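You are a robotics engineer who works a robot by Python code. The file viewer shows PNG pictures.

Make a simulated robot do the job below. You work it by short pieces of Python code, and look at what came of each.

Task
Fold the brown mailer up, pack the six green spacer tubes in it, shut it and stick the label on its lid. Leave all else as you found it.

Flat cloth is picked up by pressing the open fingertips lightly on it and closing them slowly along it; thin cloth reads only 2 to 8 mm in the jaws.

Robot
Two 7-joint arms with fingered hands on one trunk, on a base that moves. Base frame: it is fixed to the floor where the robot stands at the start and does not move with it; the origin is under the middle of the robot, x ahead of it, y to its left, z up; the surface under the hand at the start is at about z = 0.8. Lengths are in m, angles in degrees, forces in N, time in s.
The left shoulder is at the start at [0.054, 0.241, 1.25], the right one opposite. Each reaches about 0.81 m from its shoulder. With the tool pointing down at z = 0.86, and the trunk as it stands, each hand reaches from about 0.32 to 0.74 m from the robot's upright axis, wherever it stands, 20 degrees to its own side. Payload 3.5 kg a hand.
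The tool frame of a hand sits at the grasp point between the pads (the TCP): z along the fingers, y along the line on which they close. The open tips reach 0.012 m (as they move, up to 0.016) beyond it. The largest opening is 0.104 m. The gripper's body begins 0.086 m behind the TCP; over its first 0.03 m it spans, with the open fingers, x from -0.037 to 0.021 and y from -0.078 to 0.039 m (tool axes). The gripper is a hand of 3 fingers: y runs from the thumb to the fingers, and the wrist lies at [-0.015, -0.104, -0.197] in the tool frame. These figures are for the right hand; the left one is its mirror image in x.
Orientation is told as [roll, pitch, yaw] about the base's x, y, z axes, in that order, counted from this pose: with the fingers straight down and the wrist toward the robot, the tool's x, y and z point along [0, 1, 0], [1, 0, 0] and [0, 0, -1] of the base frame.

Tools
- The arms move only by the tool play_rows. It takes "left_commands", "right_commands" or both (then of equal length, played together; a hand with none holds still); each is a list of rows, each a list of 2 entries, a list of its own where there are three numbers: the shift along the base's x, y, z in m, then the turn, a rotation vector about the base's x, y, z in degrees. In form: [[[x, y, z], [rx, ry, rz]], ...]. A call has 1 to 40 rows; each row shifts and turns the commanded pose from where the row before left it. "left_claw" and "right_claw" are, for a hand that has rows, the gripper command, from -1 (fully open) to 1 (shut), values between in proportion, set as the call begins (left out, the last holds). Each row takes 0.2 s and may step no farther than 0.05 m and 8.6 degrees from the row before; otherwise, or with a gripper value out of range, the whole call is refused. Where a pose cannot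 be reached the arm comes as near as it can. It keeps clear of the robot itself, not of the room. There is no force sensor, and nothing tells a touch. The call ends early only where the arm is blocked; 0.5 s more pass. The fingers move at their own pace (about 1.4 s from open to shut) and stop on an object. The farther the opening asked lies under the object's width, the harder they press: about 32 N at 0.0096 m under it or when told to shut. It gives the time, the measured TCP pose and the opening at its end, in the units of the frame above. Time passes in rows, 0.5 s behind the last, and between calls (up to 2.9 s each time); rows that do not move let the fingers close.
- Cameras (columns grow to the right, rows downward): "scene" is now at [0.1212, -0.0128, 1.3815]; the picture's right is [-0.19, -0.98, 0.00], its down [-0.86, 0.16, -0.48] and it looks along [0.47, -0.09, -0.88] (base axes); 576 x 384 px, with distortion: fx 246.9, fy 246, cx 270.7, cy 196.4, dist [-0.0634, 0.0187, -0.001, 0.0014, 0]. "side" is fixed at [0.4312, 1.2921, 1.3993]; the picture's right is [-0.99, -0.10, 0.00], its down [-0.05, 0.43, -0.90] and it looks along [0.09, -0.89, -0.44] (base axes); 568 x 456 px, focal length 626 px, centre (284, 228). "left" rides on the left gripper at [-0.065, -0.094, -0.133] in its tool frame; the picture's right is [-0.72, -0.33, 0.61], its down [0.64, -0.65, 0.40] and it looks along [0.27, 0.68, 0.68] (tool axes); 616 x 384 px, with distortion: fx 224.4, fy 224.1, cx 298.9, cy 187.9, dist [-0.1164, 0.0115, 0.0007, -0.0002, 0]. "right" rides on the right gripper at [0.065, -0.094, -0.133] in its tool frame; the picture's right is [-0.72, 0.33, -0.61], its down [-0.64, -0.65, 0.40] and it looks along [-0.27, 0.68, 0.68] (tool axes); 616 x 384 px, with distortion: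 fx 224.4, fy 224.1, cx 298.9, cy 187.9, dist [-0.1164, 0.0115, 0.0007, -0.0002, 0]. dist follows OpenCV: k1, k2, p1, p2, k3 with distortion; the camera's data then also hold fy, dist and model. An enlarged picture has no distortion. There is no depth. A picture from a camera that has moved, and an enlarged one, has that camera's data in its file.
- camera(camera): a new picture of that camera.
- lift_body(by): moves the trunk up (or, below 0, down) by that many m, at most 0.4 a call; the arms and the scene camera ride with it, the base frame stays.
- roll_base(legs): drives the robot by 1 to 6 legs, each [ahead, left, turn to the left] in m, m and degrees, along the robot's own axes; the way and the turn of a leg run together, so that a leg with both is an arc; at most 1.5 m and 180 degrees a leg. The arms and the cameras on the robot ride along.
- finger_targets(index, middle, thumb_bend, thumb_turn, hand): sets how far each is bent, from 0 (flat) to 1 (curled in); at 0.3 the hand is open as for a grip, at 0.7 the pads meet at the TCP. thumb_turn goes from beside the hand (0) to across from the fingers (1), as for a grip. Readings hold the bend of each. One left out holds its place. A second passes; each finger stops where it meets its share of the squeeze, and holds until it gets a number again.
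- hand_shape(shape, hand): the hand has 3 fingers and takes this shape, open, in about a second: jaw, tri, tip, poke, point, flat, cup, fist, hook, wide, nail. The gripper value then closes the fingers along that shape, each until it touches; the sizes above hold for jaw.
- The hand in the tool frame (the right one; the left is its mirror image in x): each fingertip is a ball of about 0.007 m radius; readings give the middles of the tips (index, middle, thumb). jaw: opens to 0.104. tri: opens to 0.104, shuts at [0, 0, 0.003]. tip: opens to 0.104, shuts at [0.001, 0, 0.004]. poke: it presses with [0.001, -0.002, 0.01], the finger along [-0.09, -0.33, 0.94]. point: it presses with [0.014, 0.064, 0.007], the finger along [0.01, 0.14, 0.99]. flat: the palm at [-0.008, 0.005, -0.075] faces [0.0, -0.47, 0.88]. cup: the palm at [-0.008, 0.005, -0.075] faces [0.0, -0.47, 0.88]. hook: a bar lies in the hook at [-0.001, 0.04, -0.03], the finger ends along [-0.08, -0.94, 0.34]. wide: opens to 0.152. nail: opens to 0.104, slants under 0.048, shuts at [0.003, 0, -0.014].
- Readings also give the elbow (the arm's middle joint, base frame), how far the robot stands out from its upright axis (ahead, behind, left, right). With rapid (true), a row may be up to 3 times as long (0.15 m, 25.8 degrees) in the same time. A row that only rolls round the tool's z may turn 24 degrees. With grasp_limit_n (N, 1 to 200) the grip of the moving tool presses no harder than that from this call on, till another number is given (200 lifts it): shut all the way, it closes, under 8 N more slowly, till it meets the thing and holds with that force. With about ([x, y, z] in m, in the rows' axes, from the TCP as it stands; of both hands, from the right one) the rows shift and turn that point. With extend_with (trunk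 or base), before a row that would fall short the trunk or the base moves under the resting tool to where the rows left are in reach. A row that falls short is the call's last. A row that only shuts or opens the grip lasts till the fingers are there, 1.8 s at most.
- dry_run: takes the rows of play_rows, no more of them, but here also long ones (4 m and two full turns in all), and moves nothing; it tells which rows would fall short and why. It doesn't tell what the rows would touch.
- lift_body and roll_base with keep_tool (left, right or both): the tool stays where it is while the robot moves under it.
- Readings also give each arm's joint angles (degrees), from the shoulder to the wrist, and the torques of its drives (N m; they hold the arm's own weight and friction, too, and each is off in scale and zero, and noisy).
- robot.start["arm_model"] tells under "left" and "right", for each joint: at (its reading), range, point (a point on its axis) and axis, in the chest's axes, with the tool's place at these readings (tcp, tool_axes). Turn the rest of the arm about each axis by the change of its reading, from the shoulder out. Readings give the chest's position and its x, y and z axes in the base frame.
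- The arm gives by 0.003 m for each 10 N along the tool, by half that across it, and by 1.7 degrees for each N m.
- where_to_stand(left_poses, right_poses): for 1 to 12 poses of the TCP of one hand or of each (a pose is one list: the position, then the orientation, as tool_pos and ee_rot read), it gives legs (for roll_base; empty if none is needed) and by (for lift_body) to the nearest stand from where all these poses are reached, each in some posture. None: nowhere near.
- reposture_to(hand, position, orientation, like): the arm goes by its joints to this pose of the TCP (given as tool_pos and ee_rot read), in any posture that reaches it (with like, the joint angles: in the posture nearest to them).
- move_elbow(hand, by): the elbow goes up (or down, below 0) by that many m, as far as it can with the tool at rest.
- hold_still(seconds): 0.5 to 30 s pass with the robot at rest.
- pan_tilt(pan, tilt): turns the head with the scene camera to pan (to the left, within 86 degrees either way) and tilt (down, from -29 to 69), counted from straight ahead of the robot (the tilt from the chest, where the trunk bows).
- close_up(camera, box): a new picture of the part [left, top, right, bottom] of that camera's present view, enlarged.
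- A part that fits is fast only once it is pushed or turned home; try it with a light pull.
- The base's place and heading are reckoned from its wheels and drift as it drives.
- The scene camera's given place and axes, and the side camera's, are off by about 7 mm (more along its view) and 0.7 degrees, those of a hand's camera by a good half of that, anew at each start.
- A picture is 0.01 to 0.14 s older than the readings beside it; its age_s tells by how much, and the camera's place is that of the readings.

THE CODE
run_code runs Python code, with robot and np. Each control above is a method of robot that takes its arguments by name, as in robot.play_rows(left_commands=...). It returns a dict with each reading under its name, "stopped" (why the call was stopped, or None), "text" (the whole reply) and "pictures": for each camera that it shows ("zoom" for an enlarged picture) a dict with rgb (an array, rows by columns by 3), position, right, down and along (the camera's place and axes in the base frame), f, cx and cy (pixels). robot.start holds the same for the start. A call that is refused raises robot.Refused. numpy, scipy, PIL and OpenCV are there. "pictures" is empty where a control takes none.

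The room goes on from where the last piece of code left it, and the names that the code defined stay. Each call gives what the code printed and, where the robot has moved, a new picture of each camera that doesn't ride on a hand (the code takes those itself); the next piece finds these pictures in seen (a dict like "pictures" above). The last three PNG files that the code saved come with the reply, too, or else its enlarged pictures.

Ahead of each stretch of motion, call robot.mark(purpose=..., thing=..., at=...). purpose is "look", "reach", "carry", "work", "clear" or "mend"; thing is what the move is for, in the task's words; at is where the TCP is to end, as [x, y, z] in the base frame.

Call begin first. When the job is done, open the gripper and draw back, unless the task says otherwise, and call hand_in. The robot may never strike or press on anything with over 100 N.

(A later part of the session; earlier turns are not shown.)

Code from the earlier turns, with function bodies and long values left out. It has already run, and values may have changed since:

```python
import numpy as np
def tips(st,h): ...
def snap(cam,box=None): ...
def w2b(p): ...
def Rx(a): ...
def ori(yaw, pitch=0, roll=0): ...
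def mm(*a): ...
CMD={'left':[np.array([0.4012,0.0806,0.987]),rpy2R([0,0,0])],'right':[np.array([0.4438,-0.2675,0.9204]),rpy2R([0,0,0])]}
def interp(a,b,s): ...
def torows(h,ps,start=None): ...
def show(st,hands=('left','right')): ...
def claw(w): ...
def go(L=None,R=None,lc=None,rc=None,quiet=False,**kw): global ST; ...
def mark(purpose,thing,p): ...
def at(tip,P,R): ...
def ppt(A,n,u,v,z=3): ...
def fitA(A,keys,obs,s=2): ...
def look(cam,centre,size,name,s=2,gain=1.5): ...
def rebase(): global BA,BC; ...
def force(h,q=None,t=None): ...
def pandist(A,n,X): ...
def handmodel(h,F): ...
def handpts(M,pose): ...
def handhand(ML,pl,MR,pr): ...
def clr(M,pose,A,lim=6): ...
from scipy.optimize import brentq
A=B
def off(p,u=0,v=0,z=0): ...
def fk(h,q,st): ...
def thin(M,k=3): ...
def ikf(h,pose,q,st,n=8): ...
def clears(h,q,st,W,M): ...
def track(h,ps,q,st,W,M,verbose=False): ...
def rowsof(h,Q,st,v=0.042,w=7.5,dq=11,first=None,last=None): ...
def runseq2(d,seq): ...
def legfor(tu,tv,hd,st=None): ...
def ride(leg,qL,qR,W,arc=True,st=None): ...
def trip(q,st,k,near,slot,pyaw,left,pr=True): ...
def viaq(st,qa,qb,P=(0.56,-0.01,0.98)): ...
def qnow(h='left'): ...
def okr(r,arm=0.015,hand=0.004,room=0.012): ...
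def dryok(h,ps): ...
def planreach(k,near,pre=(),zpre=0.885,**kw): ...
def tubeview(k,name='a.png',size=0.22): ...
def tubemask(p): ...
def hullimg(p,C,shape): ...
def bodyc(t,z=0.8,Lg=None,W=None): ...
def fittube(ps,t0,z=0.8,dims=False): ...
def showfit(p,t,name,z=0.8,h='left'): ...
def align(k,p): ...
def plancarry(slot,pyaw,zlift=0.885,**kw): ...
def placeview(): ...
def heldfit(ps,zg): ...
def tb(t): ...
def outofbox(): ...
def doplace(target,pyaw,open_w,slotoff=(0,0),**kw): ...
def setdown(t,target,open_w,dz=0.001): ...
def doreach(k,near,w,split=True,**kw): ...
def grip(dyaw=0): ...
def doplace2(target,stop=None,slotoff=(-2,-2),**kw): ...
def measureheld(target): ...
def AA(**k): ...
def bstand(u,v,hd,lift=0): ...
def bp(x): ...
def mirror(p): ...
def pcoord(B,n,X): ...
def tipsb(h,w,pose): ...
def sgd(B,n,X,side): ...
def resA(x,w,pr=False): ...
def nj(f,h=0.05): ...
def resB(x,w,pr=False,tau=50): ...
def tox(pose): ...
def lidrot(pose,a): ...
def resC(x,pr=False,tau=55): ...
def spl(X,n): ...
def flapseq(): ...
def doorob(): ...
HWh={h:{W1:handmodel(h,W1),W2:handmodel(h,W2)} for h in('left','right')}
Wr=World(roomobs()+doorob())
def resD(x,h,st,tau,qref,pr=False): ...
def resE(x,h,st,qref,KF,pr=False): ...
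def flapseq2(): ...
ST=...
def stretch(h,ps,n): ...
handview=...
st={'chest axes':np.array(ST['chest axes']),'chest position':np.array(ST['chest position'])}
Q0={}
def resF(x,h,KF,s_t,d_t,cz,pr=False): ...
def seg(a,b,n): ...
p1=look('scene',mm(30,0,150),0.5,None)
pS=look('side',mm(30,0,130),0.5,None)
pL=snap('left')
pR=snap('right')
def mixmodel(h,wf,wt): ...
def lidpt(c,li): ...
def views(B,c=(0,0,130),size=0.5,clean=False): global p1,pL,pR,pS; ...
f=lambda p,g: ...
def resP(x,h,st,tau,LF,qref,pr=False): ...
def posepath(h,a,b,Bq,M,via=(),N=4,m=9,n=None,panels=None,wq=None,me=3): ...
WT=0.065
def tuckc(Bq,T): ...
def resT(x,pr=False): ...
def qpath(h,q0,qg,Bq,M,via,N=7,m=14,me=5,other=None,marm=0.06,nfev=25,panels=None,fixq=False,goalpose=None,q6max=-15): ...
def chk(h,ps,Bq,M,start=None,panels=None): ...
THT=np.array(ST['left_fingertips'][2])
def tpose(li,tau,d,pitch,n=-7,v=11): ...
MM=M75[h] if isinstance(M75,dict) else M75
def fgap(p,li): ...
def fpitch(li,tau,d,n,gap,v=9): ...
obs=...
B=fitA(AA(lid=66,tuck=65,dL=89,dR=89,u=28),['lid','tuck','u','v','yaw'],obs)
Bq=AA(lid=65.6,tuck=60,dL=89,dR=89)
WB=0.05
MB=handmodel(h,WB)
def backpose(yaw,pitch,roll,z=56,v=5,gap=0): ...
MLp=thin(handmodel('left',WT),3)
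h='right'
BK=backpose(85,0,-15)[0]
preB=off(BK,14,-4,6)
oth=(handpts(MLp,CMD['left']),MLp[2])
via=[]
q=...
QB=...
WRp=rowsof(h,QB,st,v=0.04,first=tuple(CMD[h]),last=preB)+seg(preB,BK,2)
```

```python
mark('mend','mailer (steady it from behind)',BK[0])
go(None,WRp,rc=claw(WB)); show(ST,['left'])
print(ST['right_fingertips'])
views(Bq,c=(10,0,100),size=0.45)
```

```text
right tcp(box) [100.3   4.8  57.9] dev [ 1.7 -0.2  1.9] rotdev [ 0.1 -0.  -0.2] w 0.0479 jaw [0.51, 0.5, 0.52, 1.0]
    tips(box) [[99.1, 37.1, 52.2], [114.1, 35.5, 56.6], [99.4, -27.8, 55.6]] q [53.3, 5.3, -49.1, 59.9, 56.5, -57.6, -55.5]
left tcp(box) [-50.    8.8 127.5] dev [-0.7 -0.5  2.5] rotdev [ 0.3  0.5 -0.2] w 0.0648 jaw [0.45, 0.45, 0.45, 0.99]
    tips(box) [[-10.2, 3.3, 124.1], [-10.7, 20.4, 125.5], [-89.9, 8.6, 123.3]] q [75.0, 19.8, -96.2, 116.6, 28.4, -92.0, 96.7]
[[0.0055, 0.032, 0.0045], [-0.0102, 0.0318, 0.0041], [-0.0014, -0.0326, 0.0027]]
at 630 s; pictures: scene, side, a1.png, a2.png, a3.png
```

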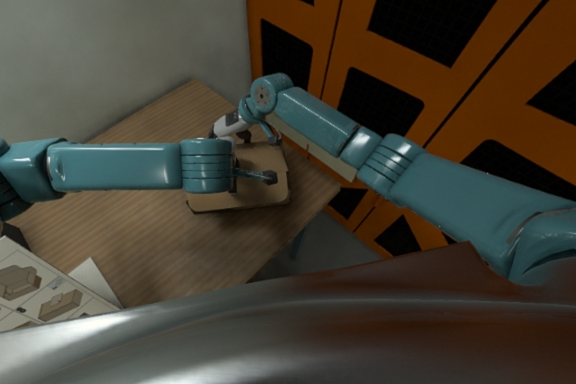

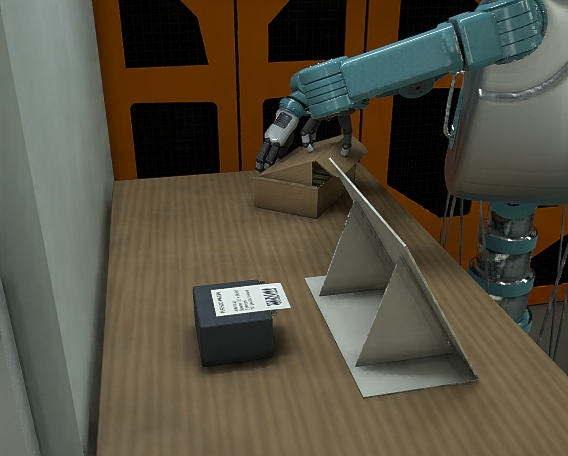

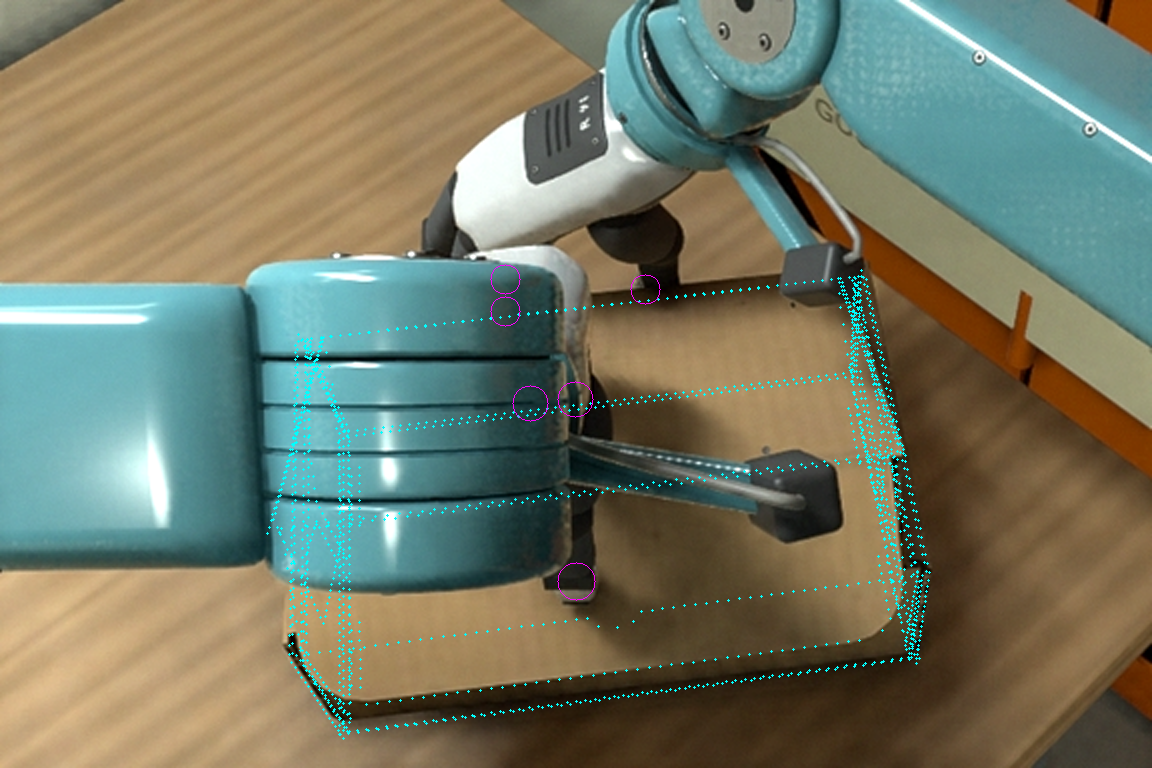

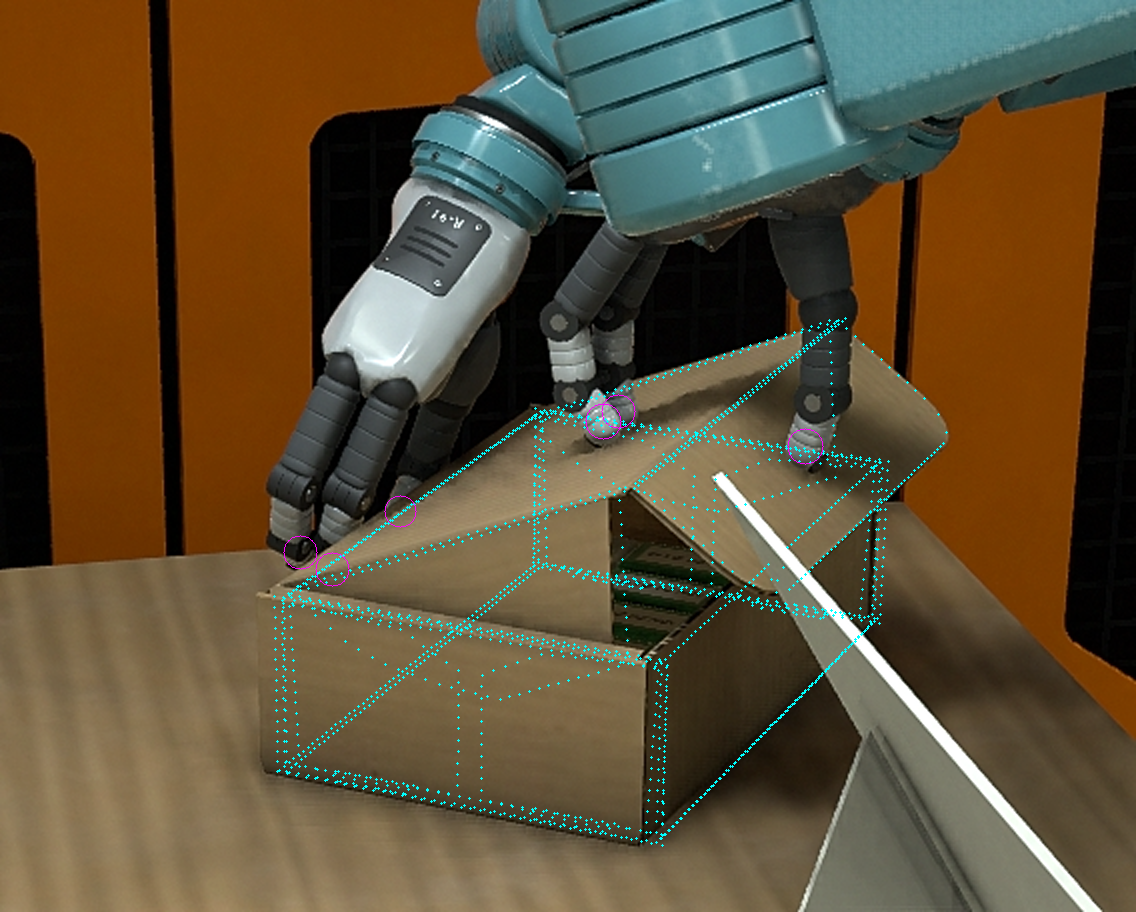

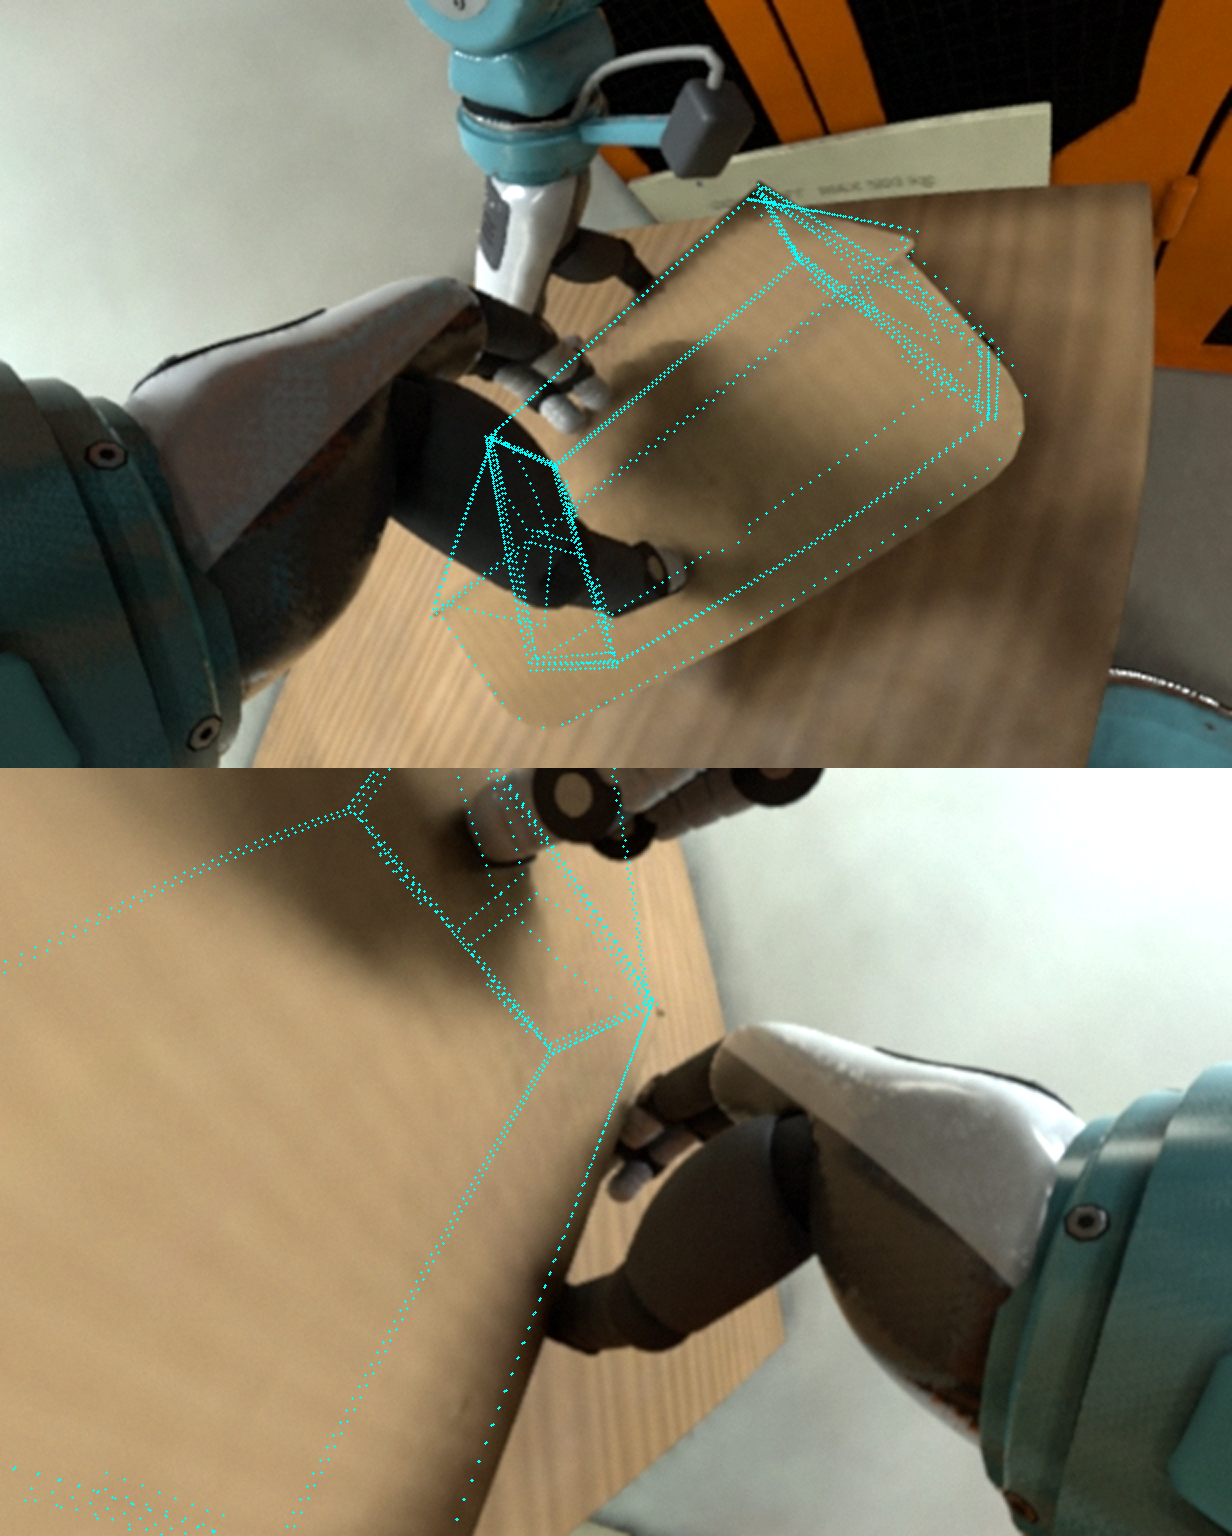

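```python
obs=[(pS,'tuck',(372,-90),(946,441)),(pS,'tuck',(305.4,109.5),(629,489)),(pS,'dL',(299,114.3),(609,496)),(pS,'tuck',(372,90),(772,593)),
(pL,'lid',(305.4,-114.3),(913,243)),(p1,'lid',(305.4,-114.3),(903,456)),(p1,'tuck',(372,90),(356,701)),
(pS,'oL',(-80.5,125.5),(640,844)),(pS,'oL',(80.5,125.5),(265,772)),(pS,'oL',(-80.5,198.3),(647,660)),(pS,'oL',(80.5,198.3),(258,594)),(p1,'oL',(-80.5,198.3),(285,645)),(pL,'oR',(80.5,-198.3),(760,183))]
B=fitA(AA(lid=66,tuck=60,dL=89,dR=89,u=4),['lid','tuck','u','v','yaw'],obs)
B2=fitA(B,['lid','tuck','u','v','yaw','ry','z'],obs)
print(tuckc(B,w2b(tips(ST,'left'))[2]*1000), pcoord(B,'lid',w2b(tips(ST,'left'))[:2]*1000))
print('tip',ppt(B,'tuck',372,0,1.5),'crease',ppt(B,'tuck',305.4,0,1.5),'wall top',ppt(B,'F',-151.3,0,1.5))
X=handpts(MB,(np.array(ST['right_tool_pos']),CMD['right'][1])); d=np.minimum(pandist(B,'B',X),pandist(B,'lid',X))-MB[2]; print({k:d[MB[0]==k].min().round(1) for k in ('index','middle','thumb')})
handview(pS,'a2.png',B,gain=1.4)
a=look('side',mm(85,20,75),0.16,'a3.png',gain=2.0); a=look('left',mm(85,-20,75),0.16,'a1.png',gain=2.0)
```

```text
{'lid': 66.7, 'tuck': 56.2, 'u': 3.7, 'v': 0.4, 'yaw': -1.3} res [2.2 3.2 2.  2.9 0.7 1.9 1.  1.3 1.9 1.4 1.2 1.3 1. ]
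{'lid': 67.0, 'tuck': 56.1, 'u': 3.2, 'v': 0.4, 'yaw': -1.3, 'ry': 0.4, 'z': 0.2} res [2.1 3.4 2.1 2.9 0.7 1.9 1.  1.7 1.4 0.8 1.1 0.8 0.7]
[32.607   6.1082 -5.8631] [[256.7002   2.5542  -7.7811]
 [258.0564  19.6311  -8.634 ]]
tip [-114.5371    3.0832   98.699 ] crease [-58.6329   1.8145 134.8745] wall top [-75.2797   2.1923  73.8   ]
{'index': np.float64(-2.4), 'middle': np.float64(18.5), 'thumb': np.float64(-0.6)}
at 630 s; pictures: a2.png, a3.png, a1.png
```

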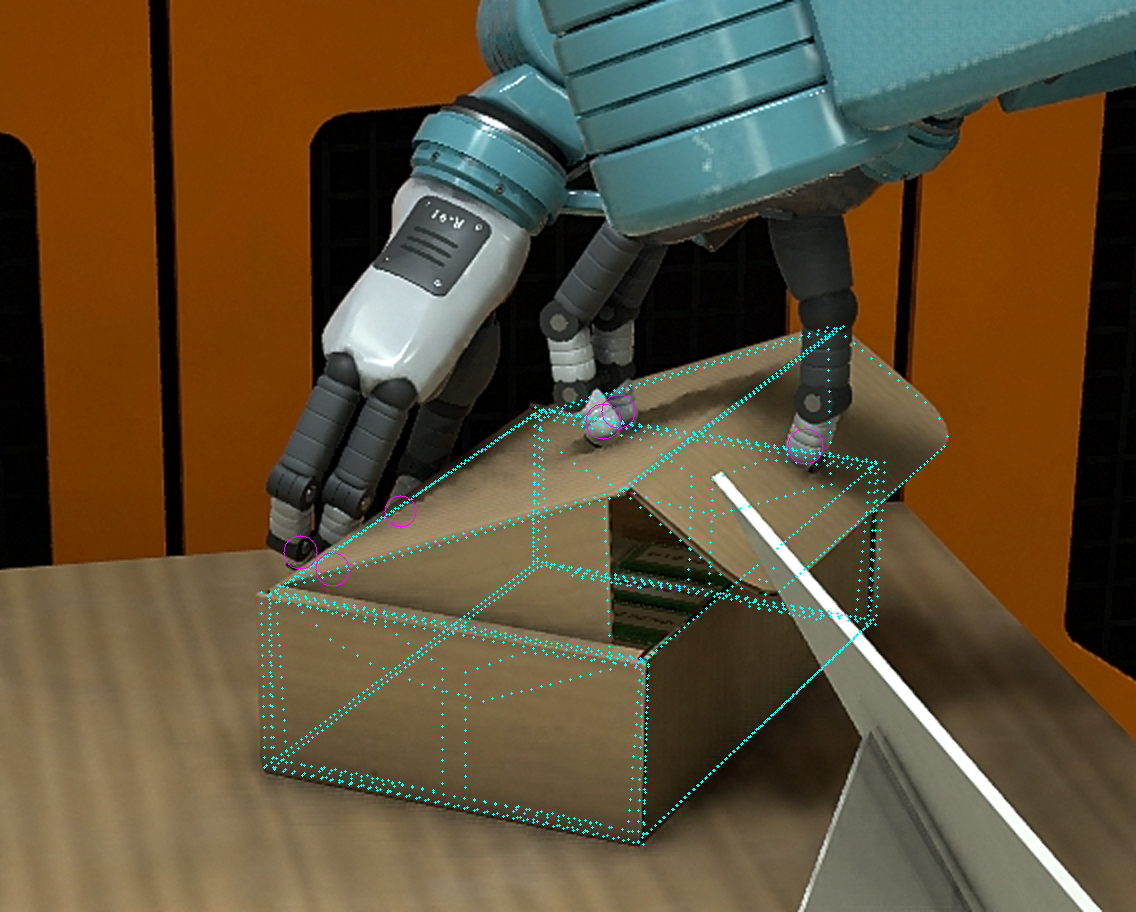

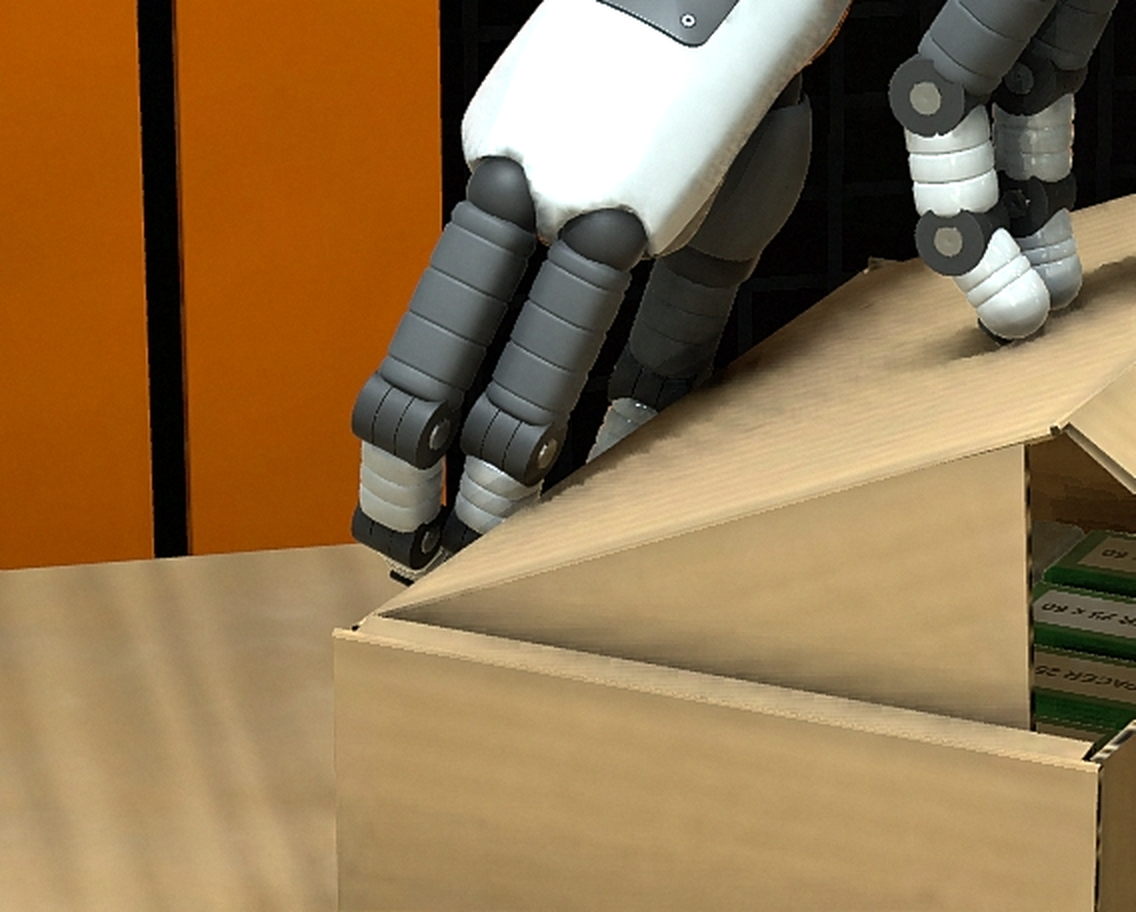

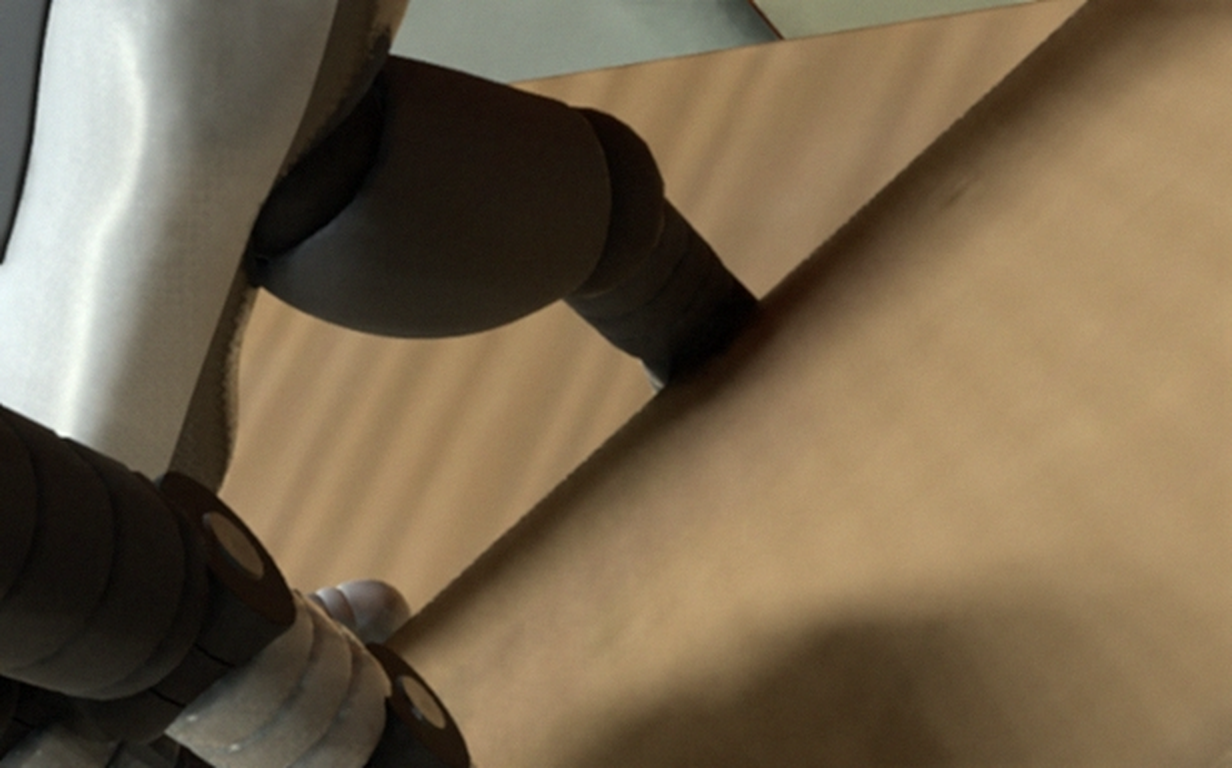

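```python
A.update(u=3.7,v=0.4,yaw=-1.3); h='left'
def tpose(li,tau,d,pitch,n=-7,v=11): return at(THT,mm(ppt(AA(lid=li,tuck=tau),'tuck',305.4+d,v,n)),ori(0,pitch,0))
c=tuckc(AA(lid=66.7,tuck=56.2),w2b(CMD[h][0]+CMD[h][1]@THT)*1000); print(c)
KK=[(66.6,62,33.5,-3,1),(66.4,68,33.2,-2.8,2),(66,74,33,-2.6,3),(65.3,80,33,-2.5,3.5),(64.2,84,33,-2.5,4),(62.8,87.5,33,-2.5,4),(61.3,91,33,-2.5,4)]
psL=[tpose(li,tau,d,fpitch(li,tau,d,n,g,c[1]),n,c[1]) for li,tau,d,n,g in KK]
print([tox(p).round(0).tolist() for p in psL])
psR=[off(CMD['right'],-0.4*i) for i in range(1,6)]
print(handhand(MLp,psL[-1],thin(MB),psR[-1]))
t=robot.dry_run(left_commands=torows('left',psL))['text']; print(t[:60])
if t.startswith('every row'):
    mark('work','tuck flap of the lid',psL[-1][0])
    go(psL,psR)
    Bq=AA(lid=62,tuck=90,dL=89,dR=89)
    print(tuckc(Bq,w2b(tips(ST,h))[2]*1000),ST['left_fingertips'])
    p1=look('scene',mm(0,0,100),0.42,None); pS=look('side',mm(0,40,90),0.32,None); pL=snap('left')
    handview(p1,'a1.png',Bq,gain=1.8); handview(pS,'a2.png',Bq,gain=1.5); handview(pL,'a3.png',Bq,gain=1.8)
```

```text
[34.1008  6.3053 -2.9544]
[[-47.0, 9.0, 124.0, -0.0, 5.0, 0.0], [-45.0, 9.0, 123.0, 0.0, 7.0, -0.0], [-43.0, 9.0, 123.0, 0.0, 8.0, 0.0], [-40.0, 9.0, 123.0, 0.0, 9.0, 0.0], [-37.0, 9.0, 124.0, 0.0, 9.0, -0.0], [-34.0, 8.0, 126.0, 0.0, 8.0, -0.0], [-31.0, 8.0, 128.0, 0.0, 6.0, -0.0]]
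26.2
every row is in reach
left fingertips at the last pose, as n
left tcp(box) [-33.5   7.5 130.4] dev [-2.2 -0.9  2.1] rotdev [ 0.4  0.3 -0.4] w 0.0654 jaw [0.45, 0.45, 0.45, 1.0]
    tips(box) [[6.4, 1.2, 129.9], [6.0, 18.3, 131.3], [-75.3, 9.2, 123.2]] q [75.1, 19.5, -97.1, 115.4, 24.0, -90.8, 96.2]
right tcp(box) [100.5   4.8  58.2] dev [ 3.8 -0.2  2.2] rotdev [ 0.   0.1 -0.3] w 0.05 jaw [0.51, 0.5, 0.51, 1.0]
    tips(box) [[98.9, 37.4, 52.3], [114.3, 35.4, 56.9], [98.5, -28.6, 55.3]] q [53.3, 5.3, -49.0, 59.9, 56.4, -57.7, -55.3]
[30.8395  6.9792 -7.3794] [[-0.006, 0.0396, 0.0046], [0.0111, 0.0393, 0.0033], [0.0014, -0.0424, 0.0028]]
at 633 s; pictures: scene, side, a1.png, a2.png, a3.png
```

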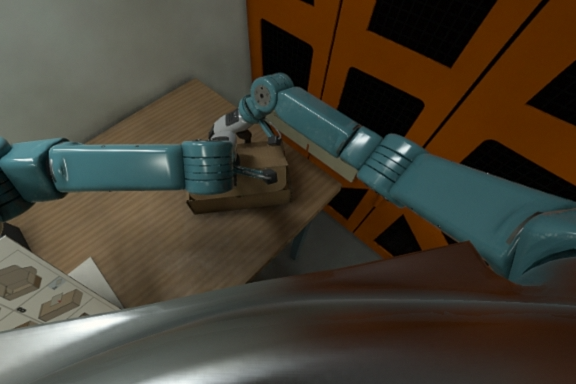

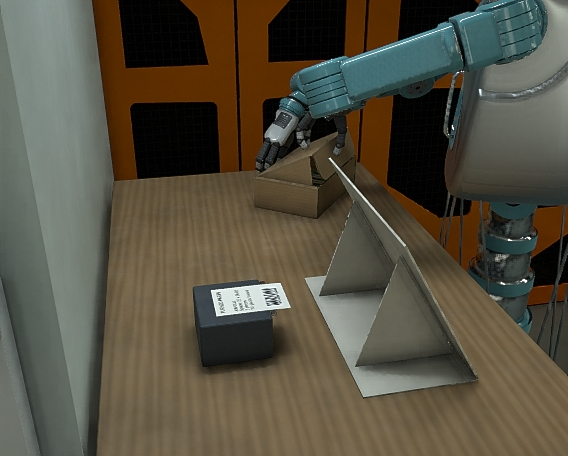

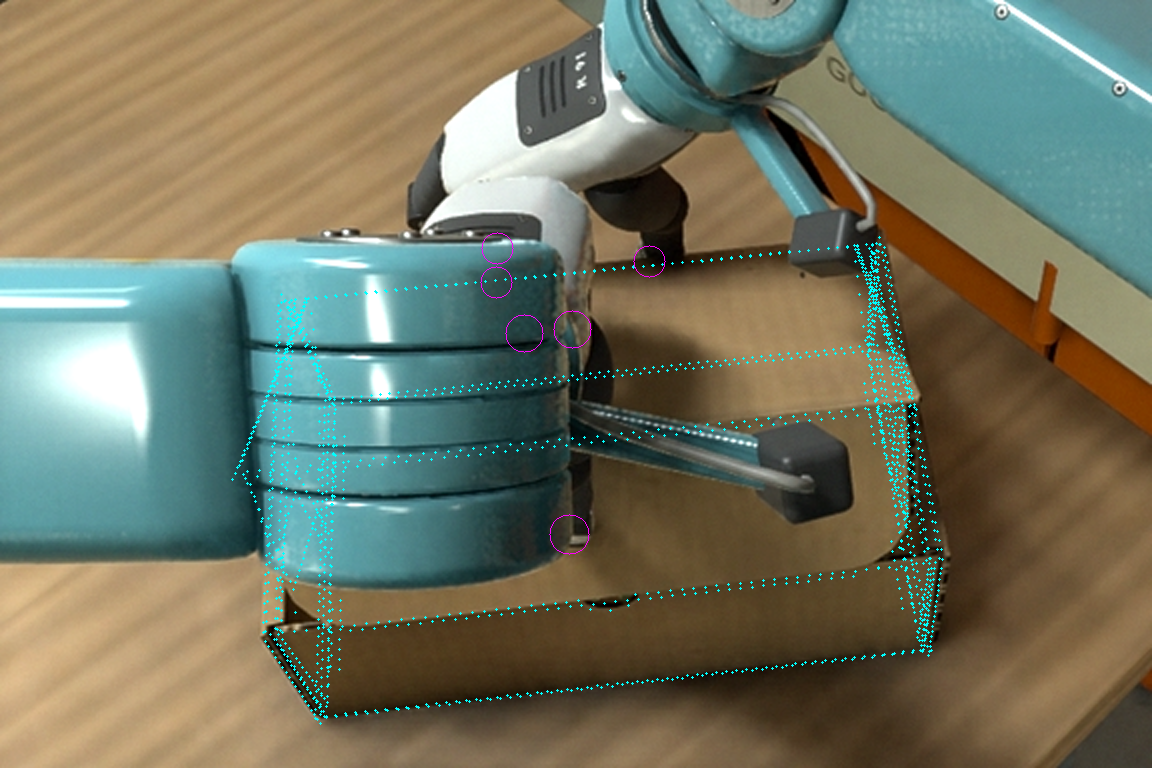

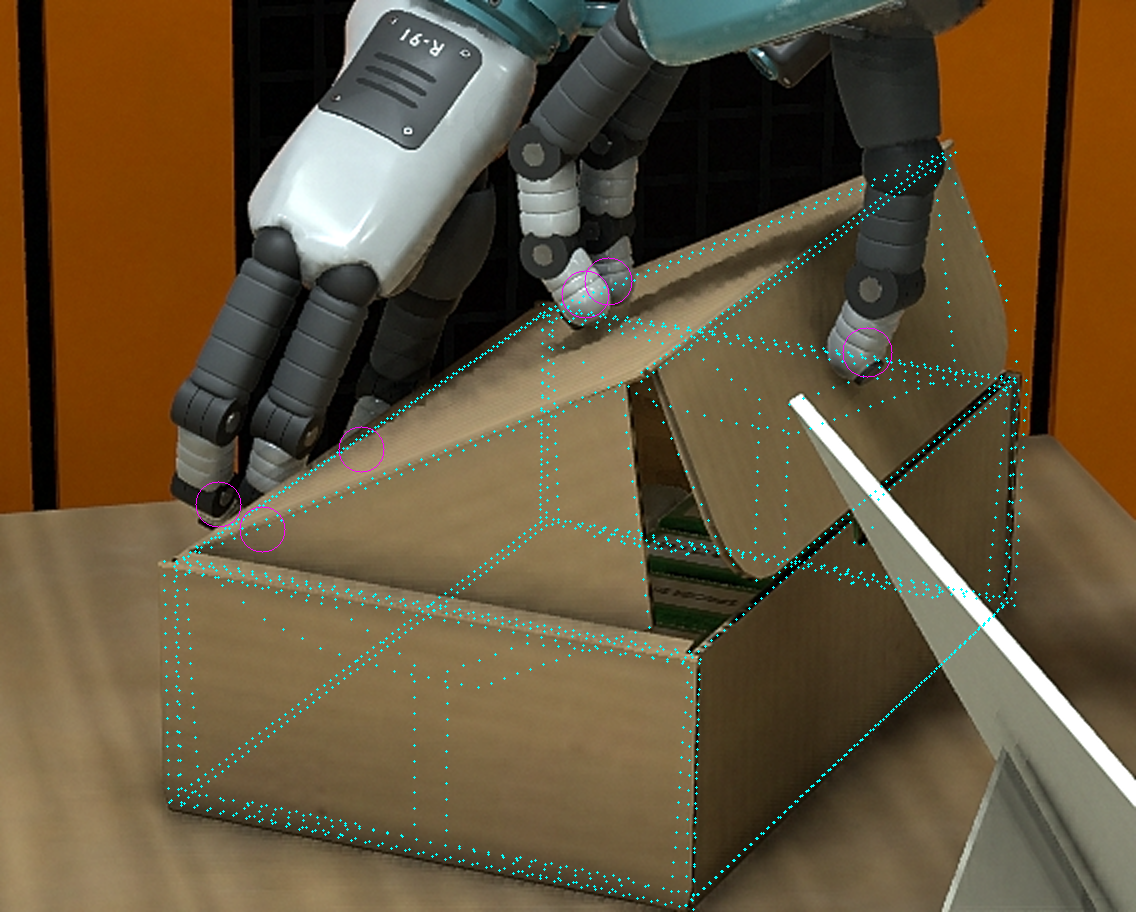

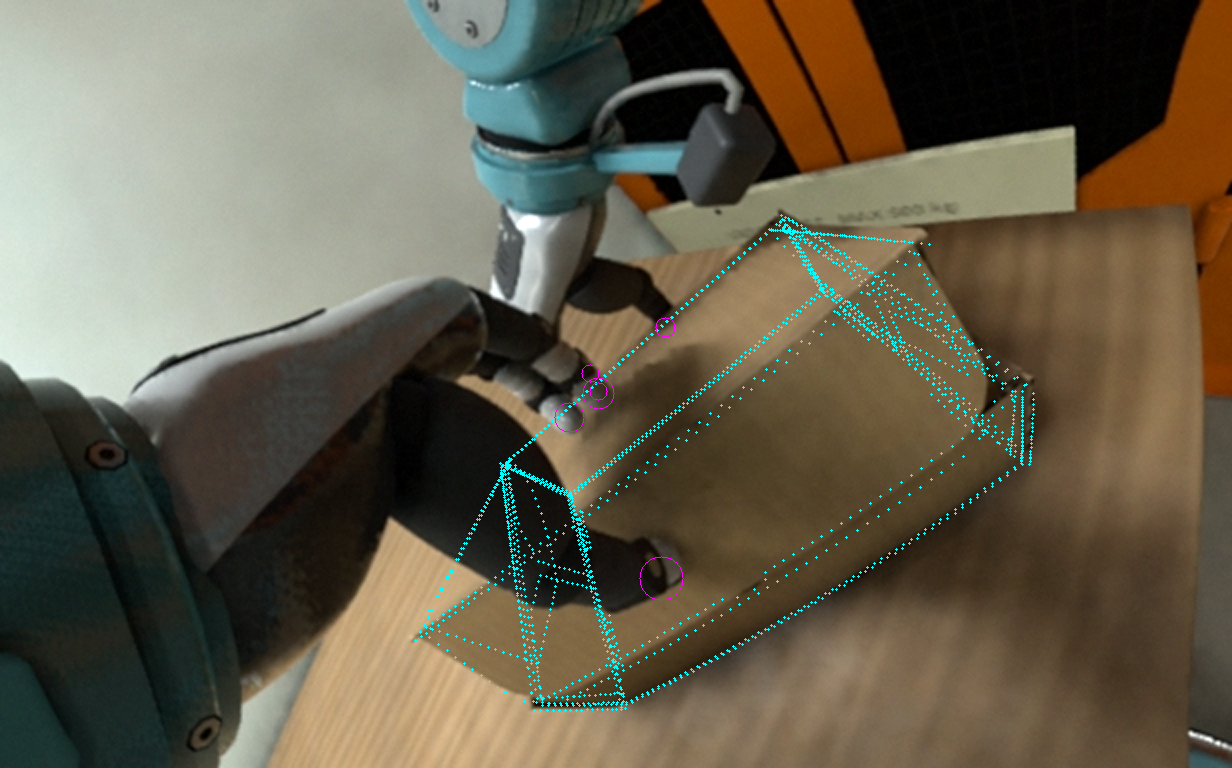

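```python
obs=[(pS,'tuck',(305.4,109.5),(654,375)),(pS,'tuck',(372,90),(752,576)),(pS,'dL',(299,114.3),(628,384)),(pS,'lid',(305.4,-114.3),(952,143)),(p1,'lid',(305.4,-114.3),(919,397)),(pL,'lid',(305.4,-114.3),(924,232)),
(pS,'oL',(-80.5,125.5),(690,908)),(pS,'oL',(80.5,125.5),(168,808)),(pS,'oL',(-80.5,198.3),(697,656)),(pS,'oL',(80.5,198.3),(161,564)),(p1,'oL',(-80.5,198.3),(263,634)),(p1,'oR',(-80.5,-198.3),(947,552))]
B=fitA(AA(lid=61,tuck=93,dL=89,dR=89),['lid','tuck','u','v','yaw'],obs)
A.update(u=B['u'],v=B['v'],yaw=B['yaw']); li0,ta0=B['lid'],B['tuck']
c=tuckc(B,w2b(CMD[h][0]+CMD[h][1]@THT)*1000); print(c,fgap(CMD[h],li0).round(1))
KK=[(li0+0.1,ta0+(107-ta0)*s_,c[0],c[2],g) for s_,g in ((1/3,2),(2/3,1),(1,0))]
psL=[tpose(li,tau,d,fpitch(li,tau,d,n,g,c[1]),n,c[1]) for li,tau,d,n,g in KK]
print([tox(p).round(0).tolist() for p in psL],handhand(MLp,psL[-1],thin(MB),CMD['right']))
if 58<li0<63.5 and 85<ta0<100:
    go(psL,None)
    Bq=AA(lid=li0,tuck=107,dL=89,dR=89)
    p1=look('scene',mm(0,0,100),0.42,None); pS=look('side',mm(0,40,90),0.32,None); pL=snap('left')
    handview(p1,'a1.png',Bq,gain=1.8); handview(pS,'a2.png',Bq,gain=1.5); handview(pL,'a3.png',Bq,gain=1.8)
```

```text
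{'lid': 62.2, 'tuck': 95.5, 'u': 6.1, 'v': -0.5, 'yaw': -0.3} res [3.1 1.4 1.6 3.2 0.8 0.6 1.5 1.5 1.4 0.8 3.4 1.9]
[30.9391  8.4985 -7.4497] [[243.6   3.  -11.7]
 [245.   19.2 -11.1]]
[[-29.0, 8.0, 126.0, 0.0, 5.0, -0.0], [-27.0, 8.0, 124.0, -0.0, 4.0, -0.0], [-26.0, 8.0, 122.0, -0.0, 3.0, 0.0]] 19.0
left tcp(box) [-26.5   7.8 124.6] dev [-1.  -0.6  2.2] rotdev [ 0.3  0.2 -0.3] w 0.065 jaw [0.45, 0.45, 0.45, 0.99]
    tips(box) [[13.3, 1.6, 122.1], [13.0, 18.7, 123.4], [-67.2, 7.9, 119.9]] q [75.1, 19.4, -95.6, 112.2, 27.7, -88.4, 93.6]
at 634 s; pictures: scene, side, a1.png, a2.png, a3.png
```

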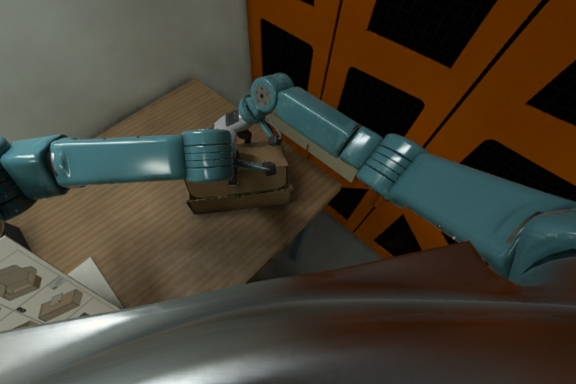

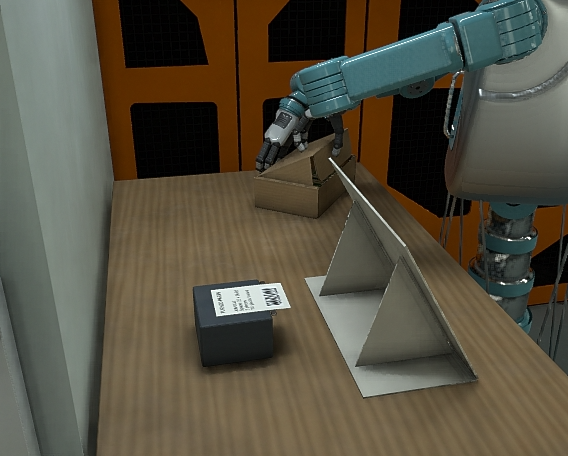

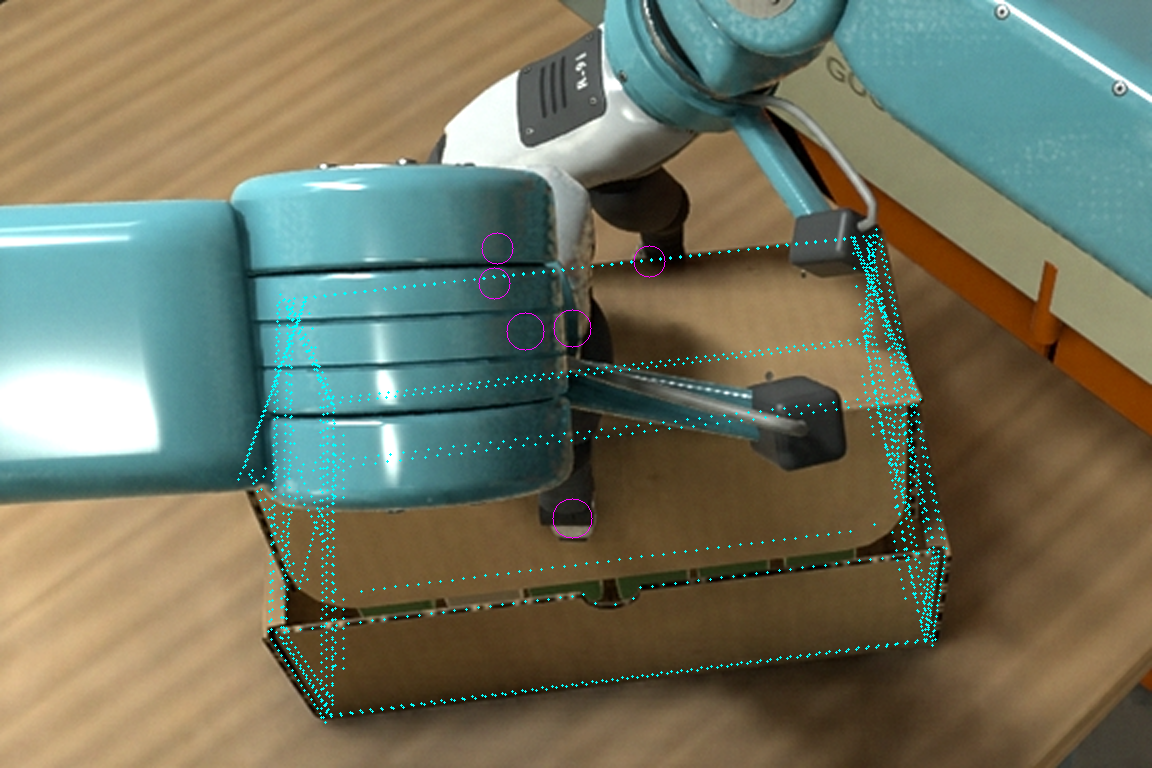

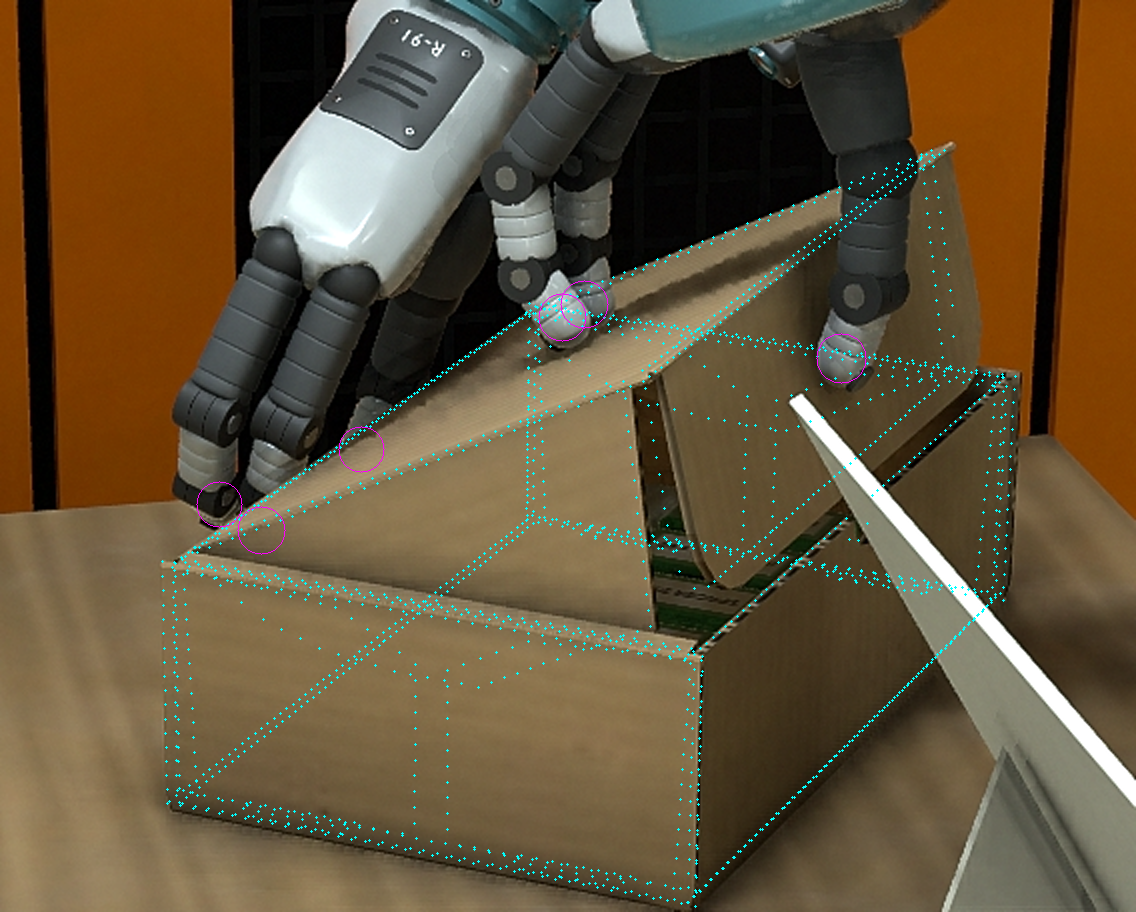

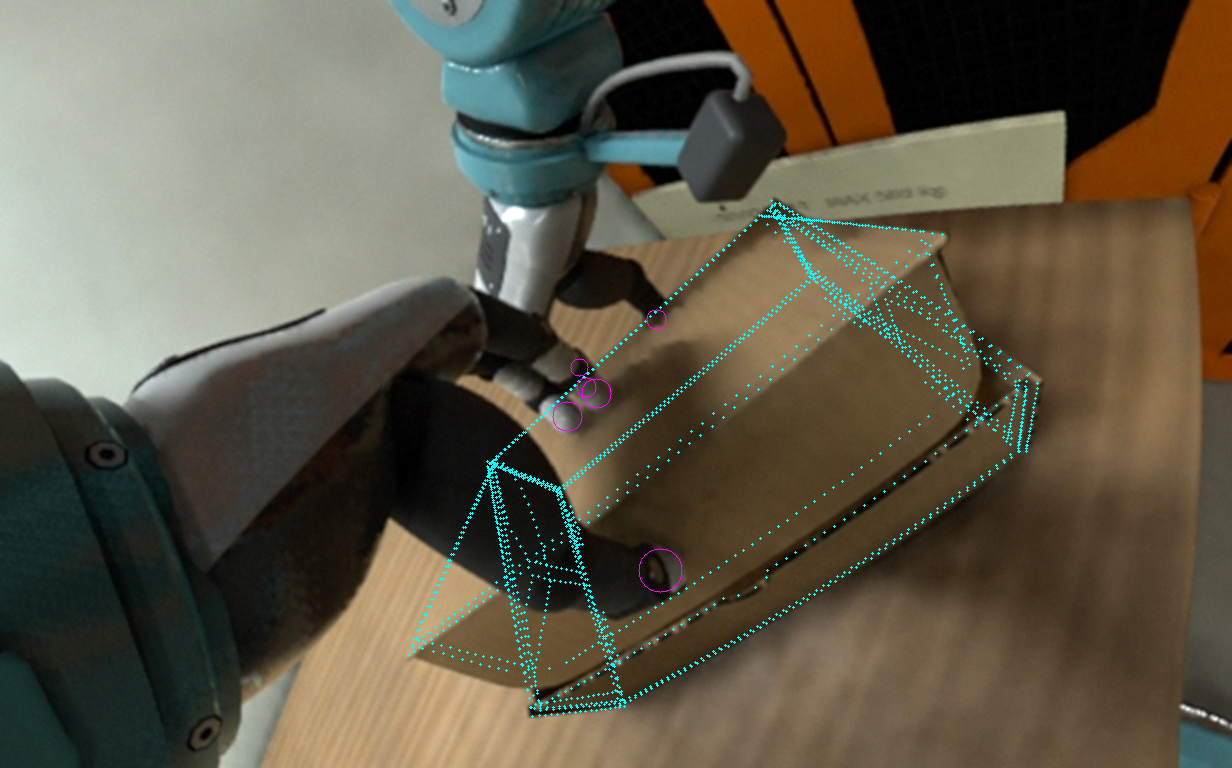

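```python
KK=[(62.8,110,-0.5),(64.3,111.5,-1.5),(66.3,112,-2.5),(68.5,112,-3),(70.8,111,-3),(73,110,-3)]
psL=[tpose(li,tau,c[0],fpitch(li,tau,c[0],c[2],g,c[1]),c[2],c[1]) for li,tau,g in KK]
print([tox(p).round(0).tolist() for p in psL],[handhand(MLp,p,thin(MB),CMD['right']) for p in psL],clr(MLp,psL[-1],AA(lid=73,tuck=105),10))
if dryok(h,psL):
    mark('work','lid of the mailer',psL[-1][0])
    go(psL,None)
    Bq=AA(lid=72,tuck=105,dL=89,dR=89)
    p1=look('scene',mm(0,0,100),0.42,None); pS=look('side',mm(0,40,90),0.32,None); pL=snap('left')
    handview(p1,'a1.png',Bq,gain=1.8); handview(pS,'a2.png',Bq,gain=1.5); handview(pL,'a3.png',Bq,gain=1.8)
```

```text
[[-24.0, 8.0, 120.0, -0.0, 3.0, 0.0], [-25.0, 8.0, 117.0, 0.0, 4.0, -0.0], [-26.0, 8.0, 112.0, -0.0, 5.0, 0.0], [-27.0, 8.0, 107.0, -0.0, 7.0, -0.0], [-29.0, 8.0, 103.0, -0.0, 9.0, 0.0], [-30.0, 8.0, 99.0, 0.0, 11.0, -0.0]] [17.5, 17.7, 19.2, 21.6, 25.0, 28.3] {'thumb/F': 7.3, 'index/lid': -2.9, 'thumb/lid': 4.1, 'middle/lid': 0.4, 'thumb/tuck': -3.8}
left tcp(box) [-31.6   9.2 102.9] dev [-1.2  0.8  4. ] rotdev [ 0.1  0.  -0.3] w 0.0638 jaw [0.45, 0.44, 0.47, 0.99]
    tips(box) [[8.2, 3.1, 106.7], [9.4, 20.4, 107.5], [-69.3, 8.7, 91.4]] q [71.5, 19.0, -102.0, 113.5, 13.2, -89.5, 100.1]
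at 636 s; pictures: scene, side, a1.png, a2.png, a3.png
```

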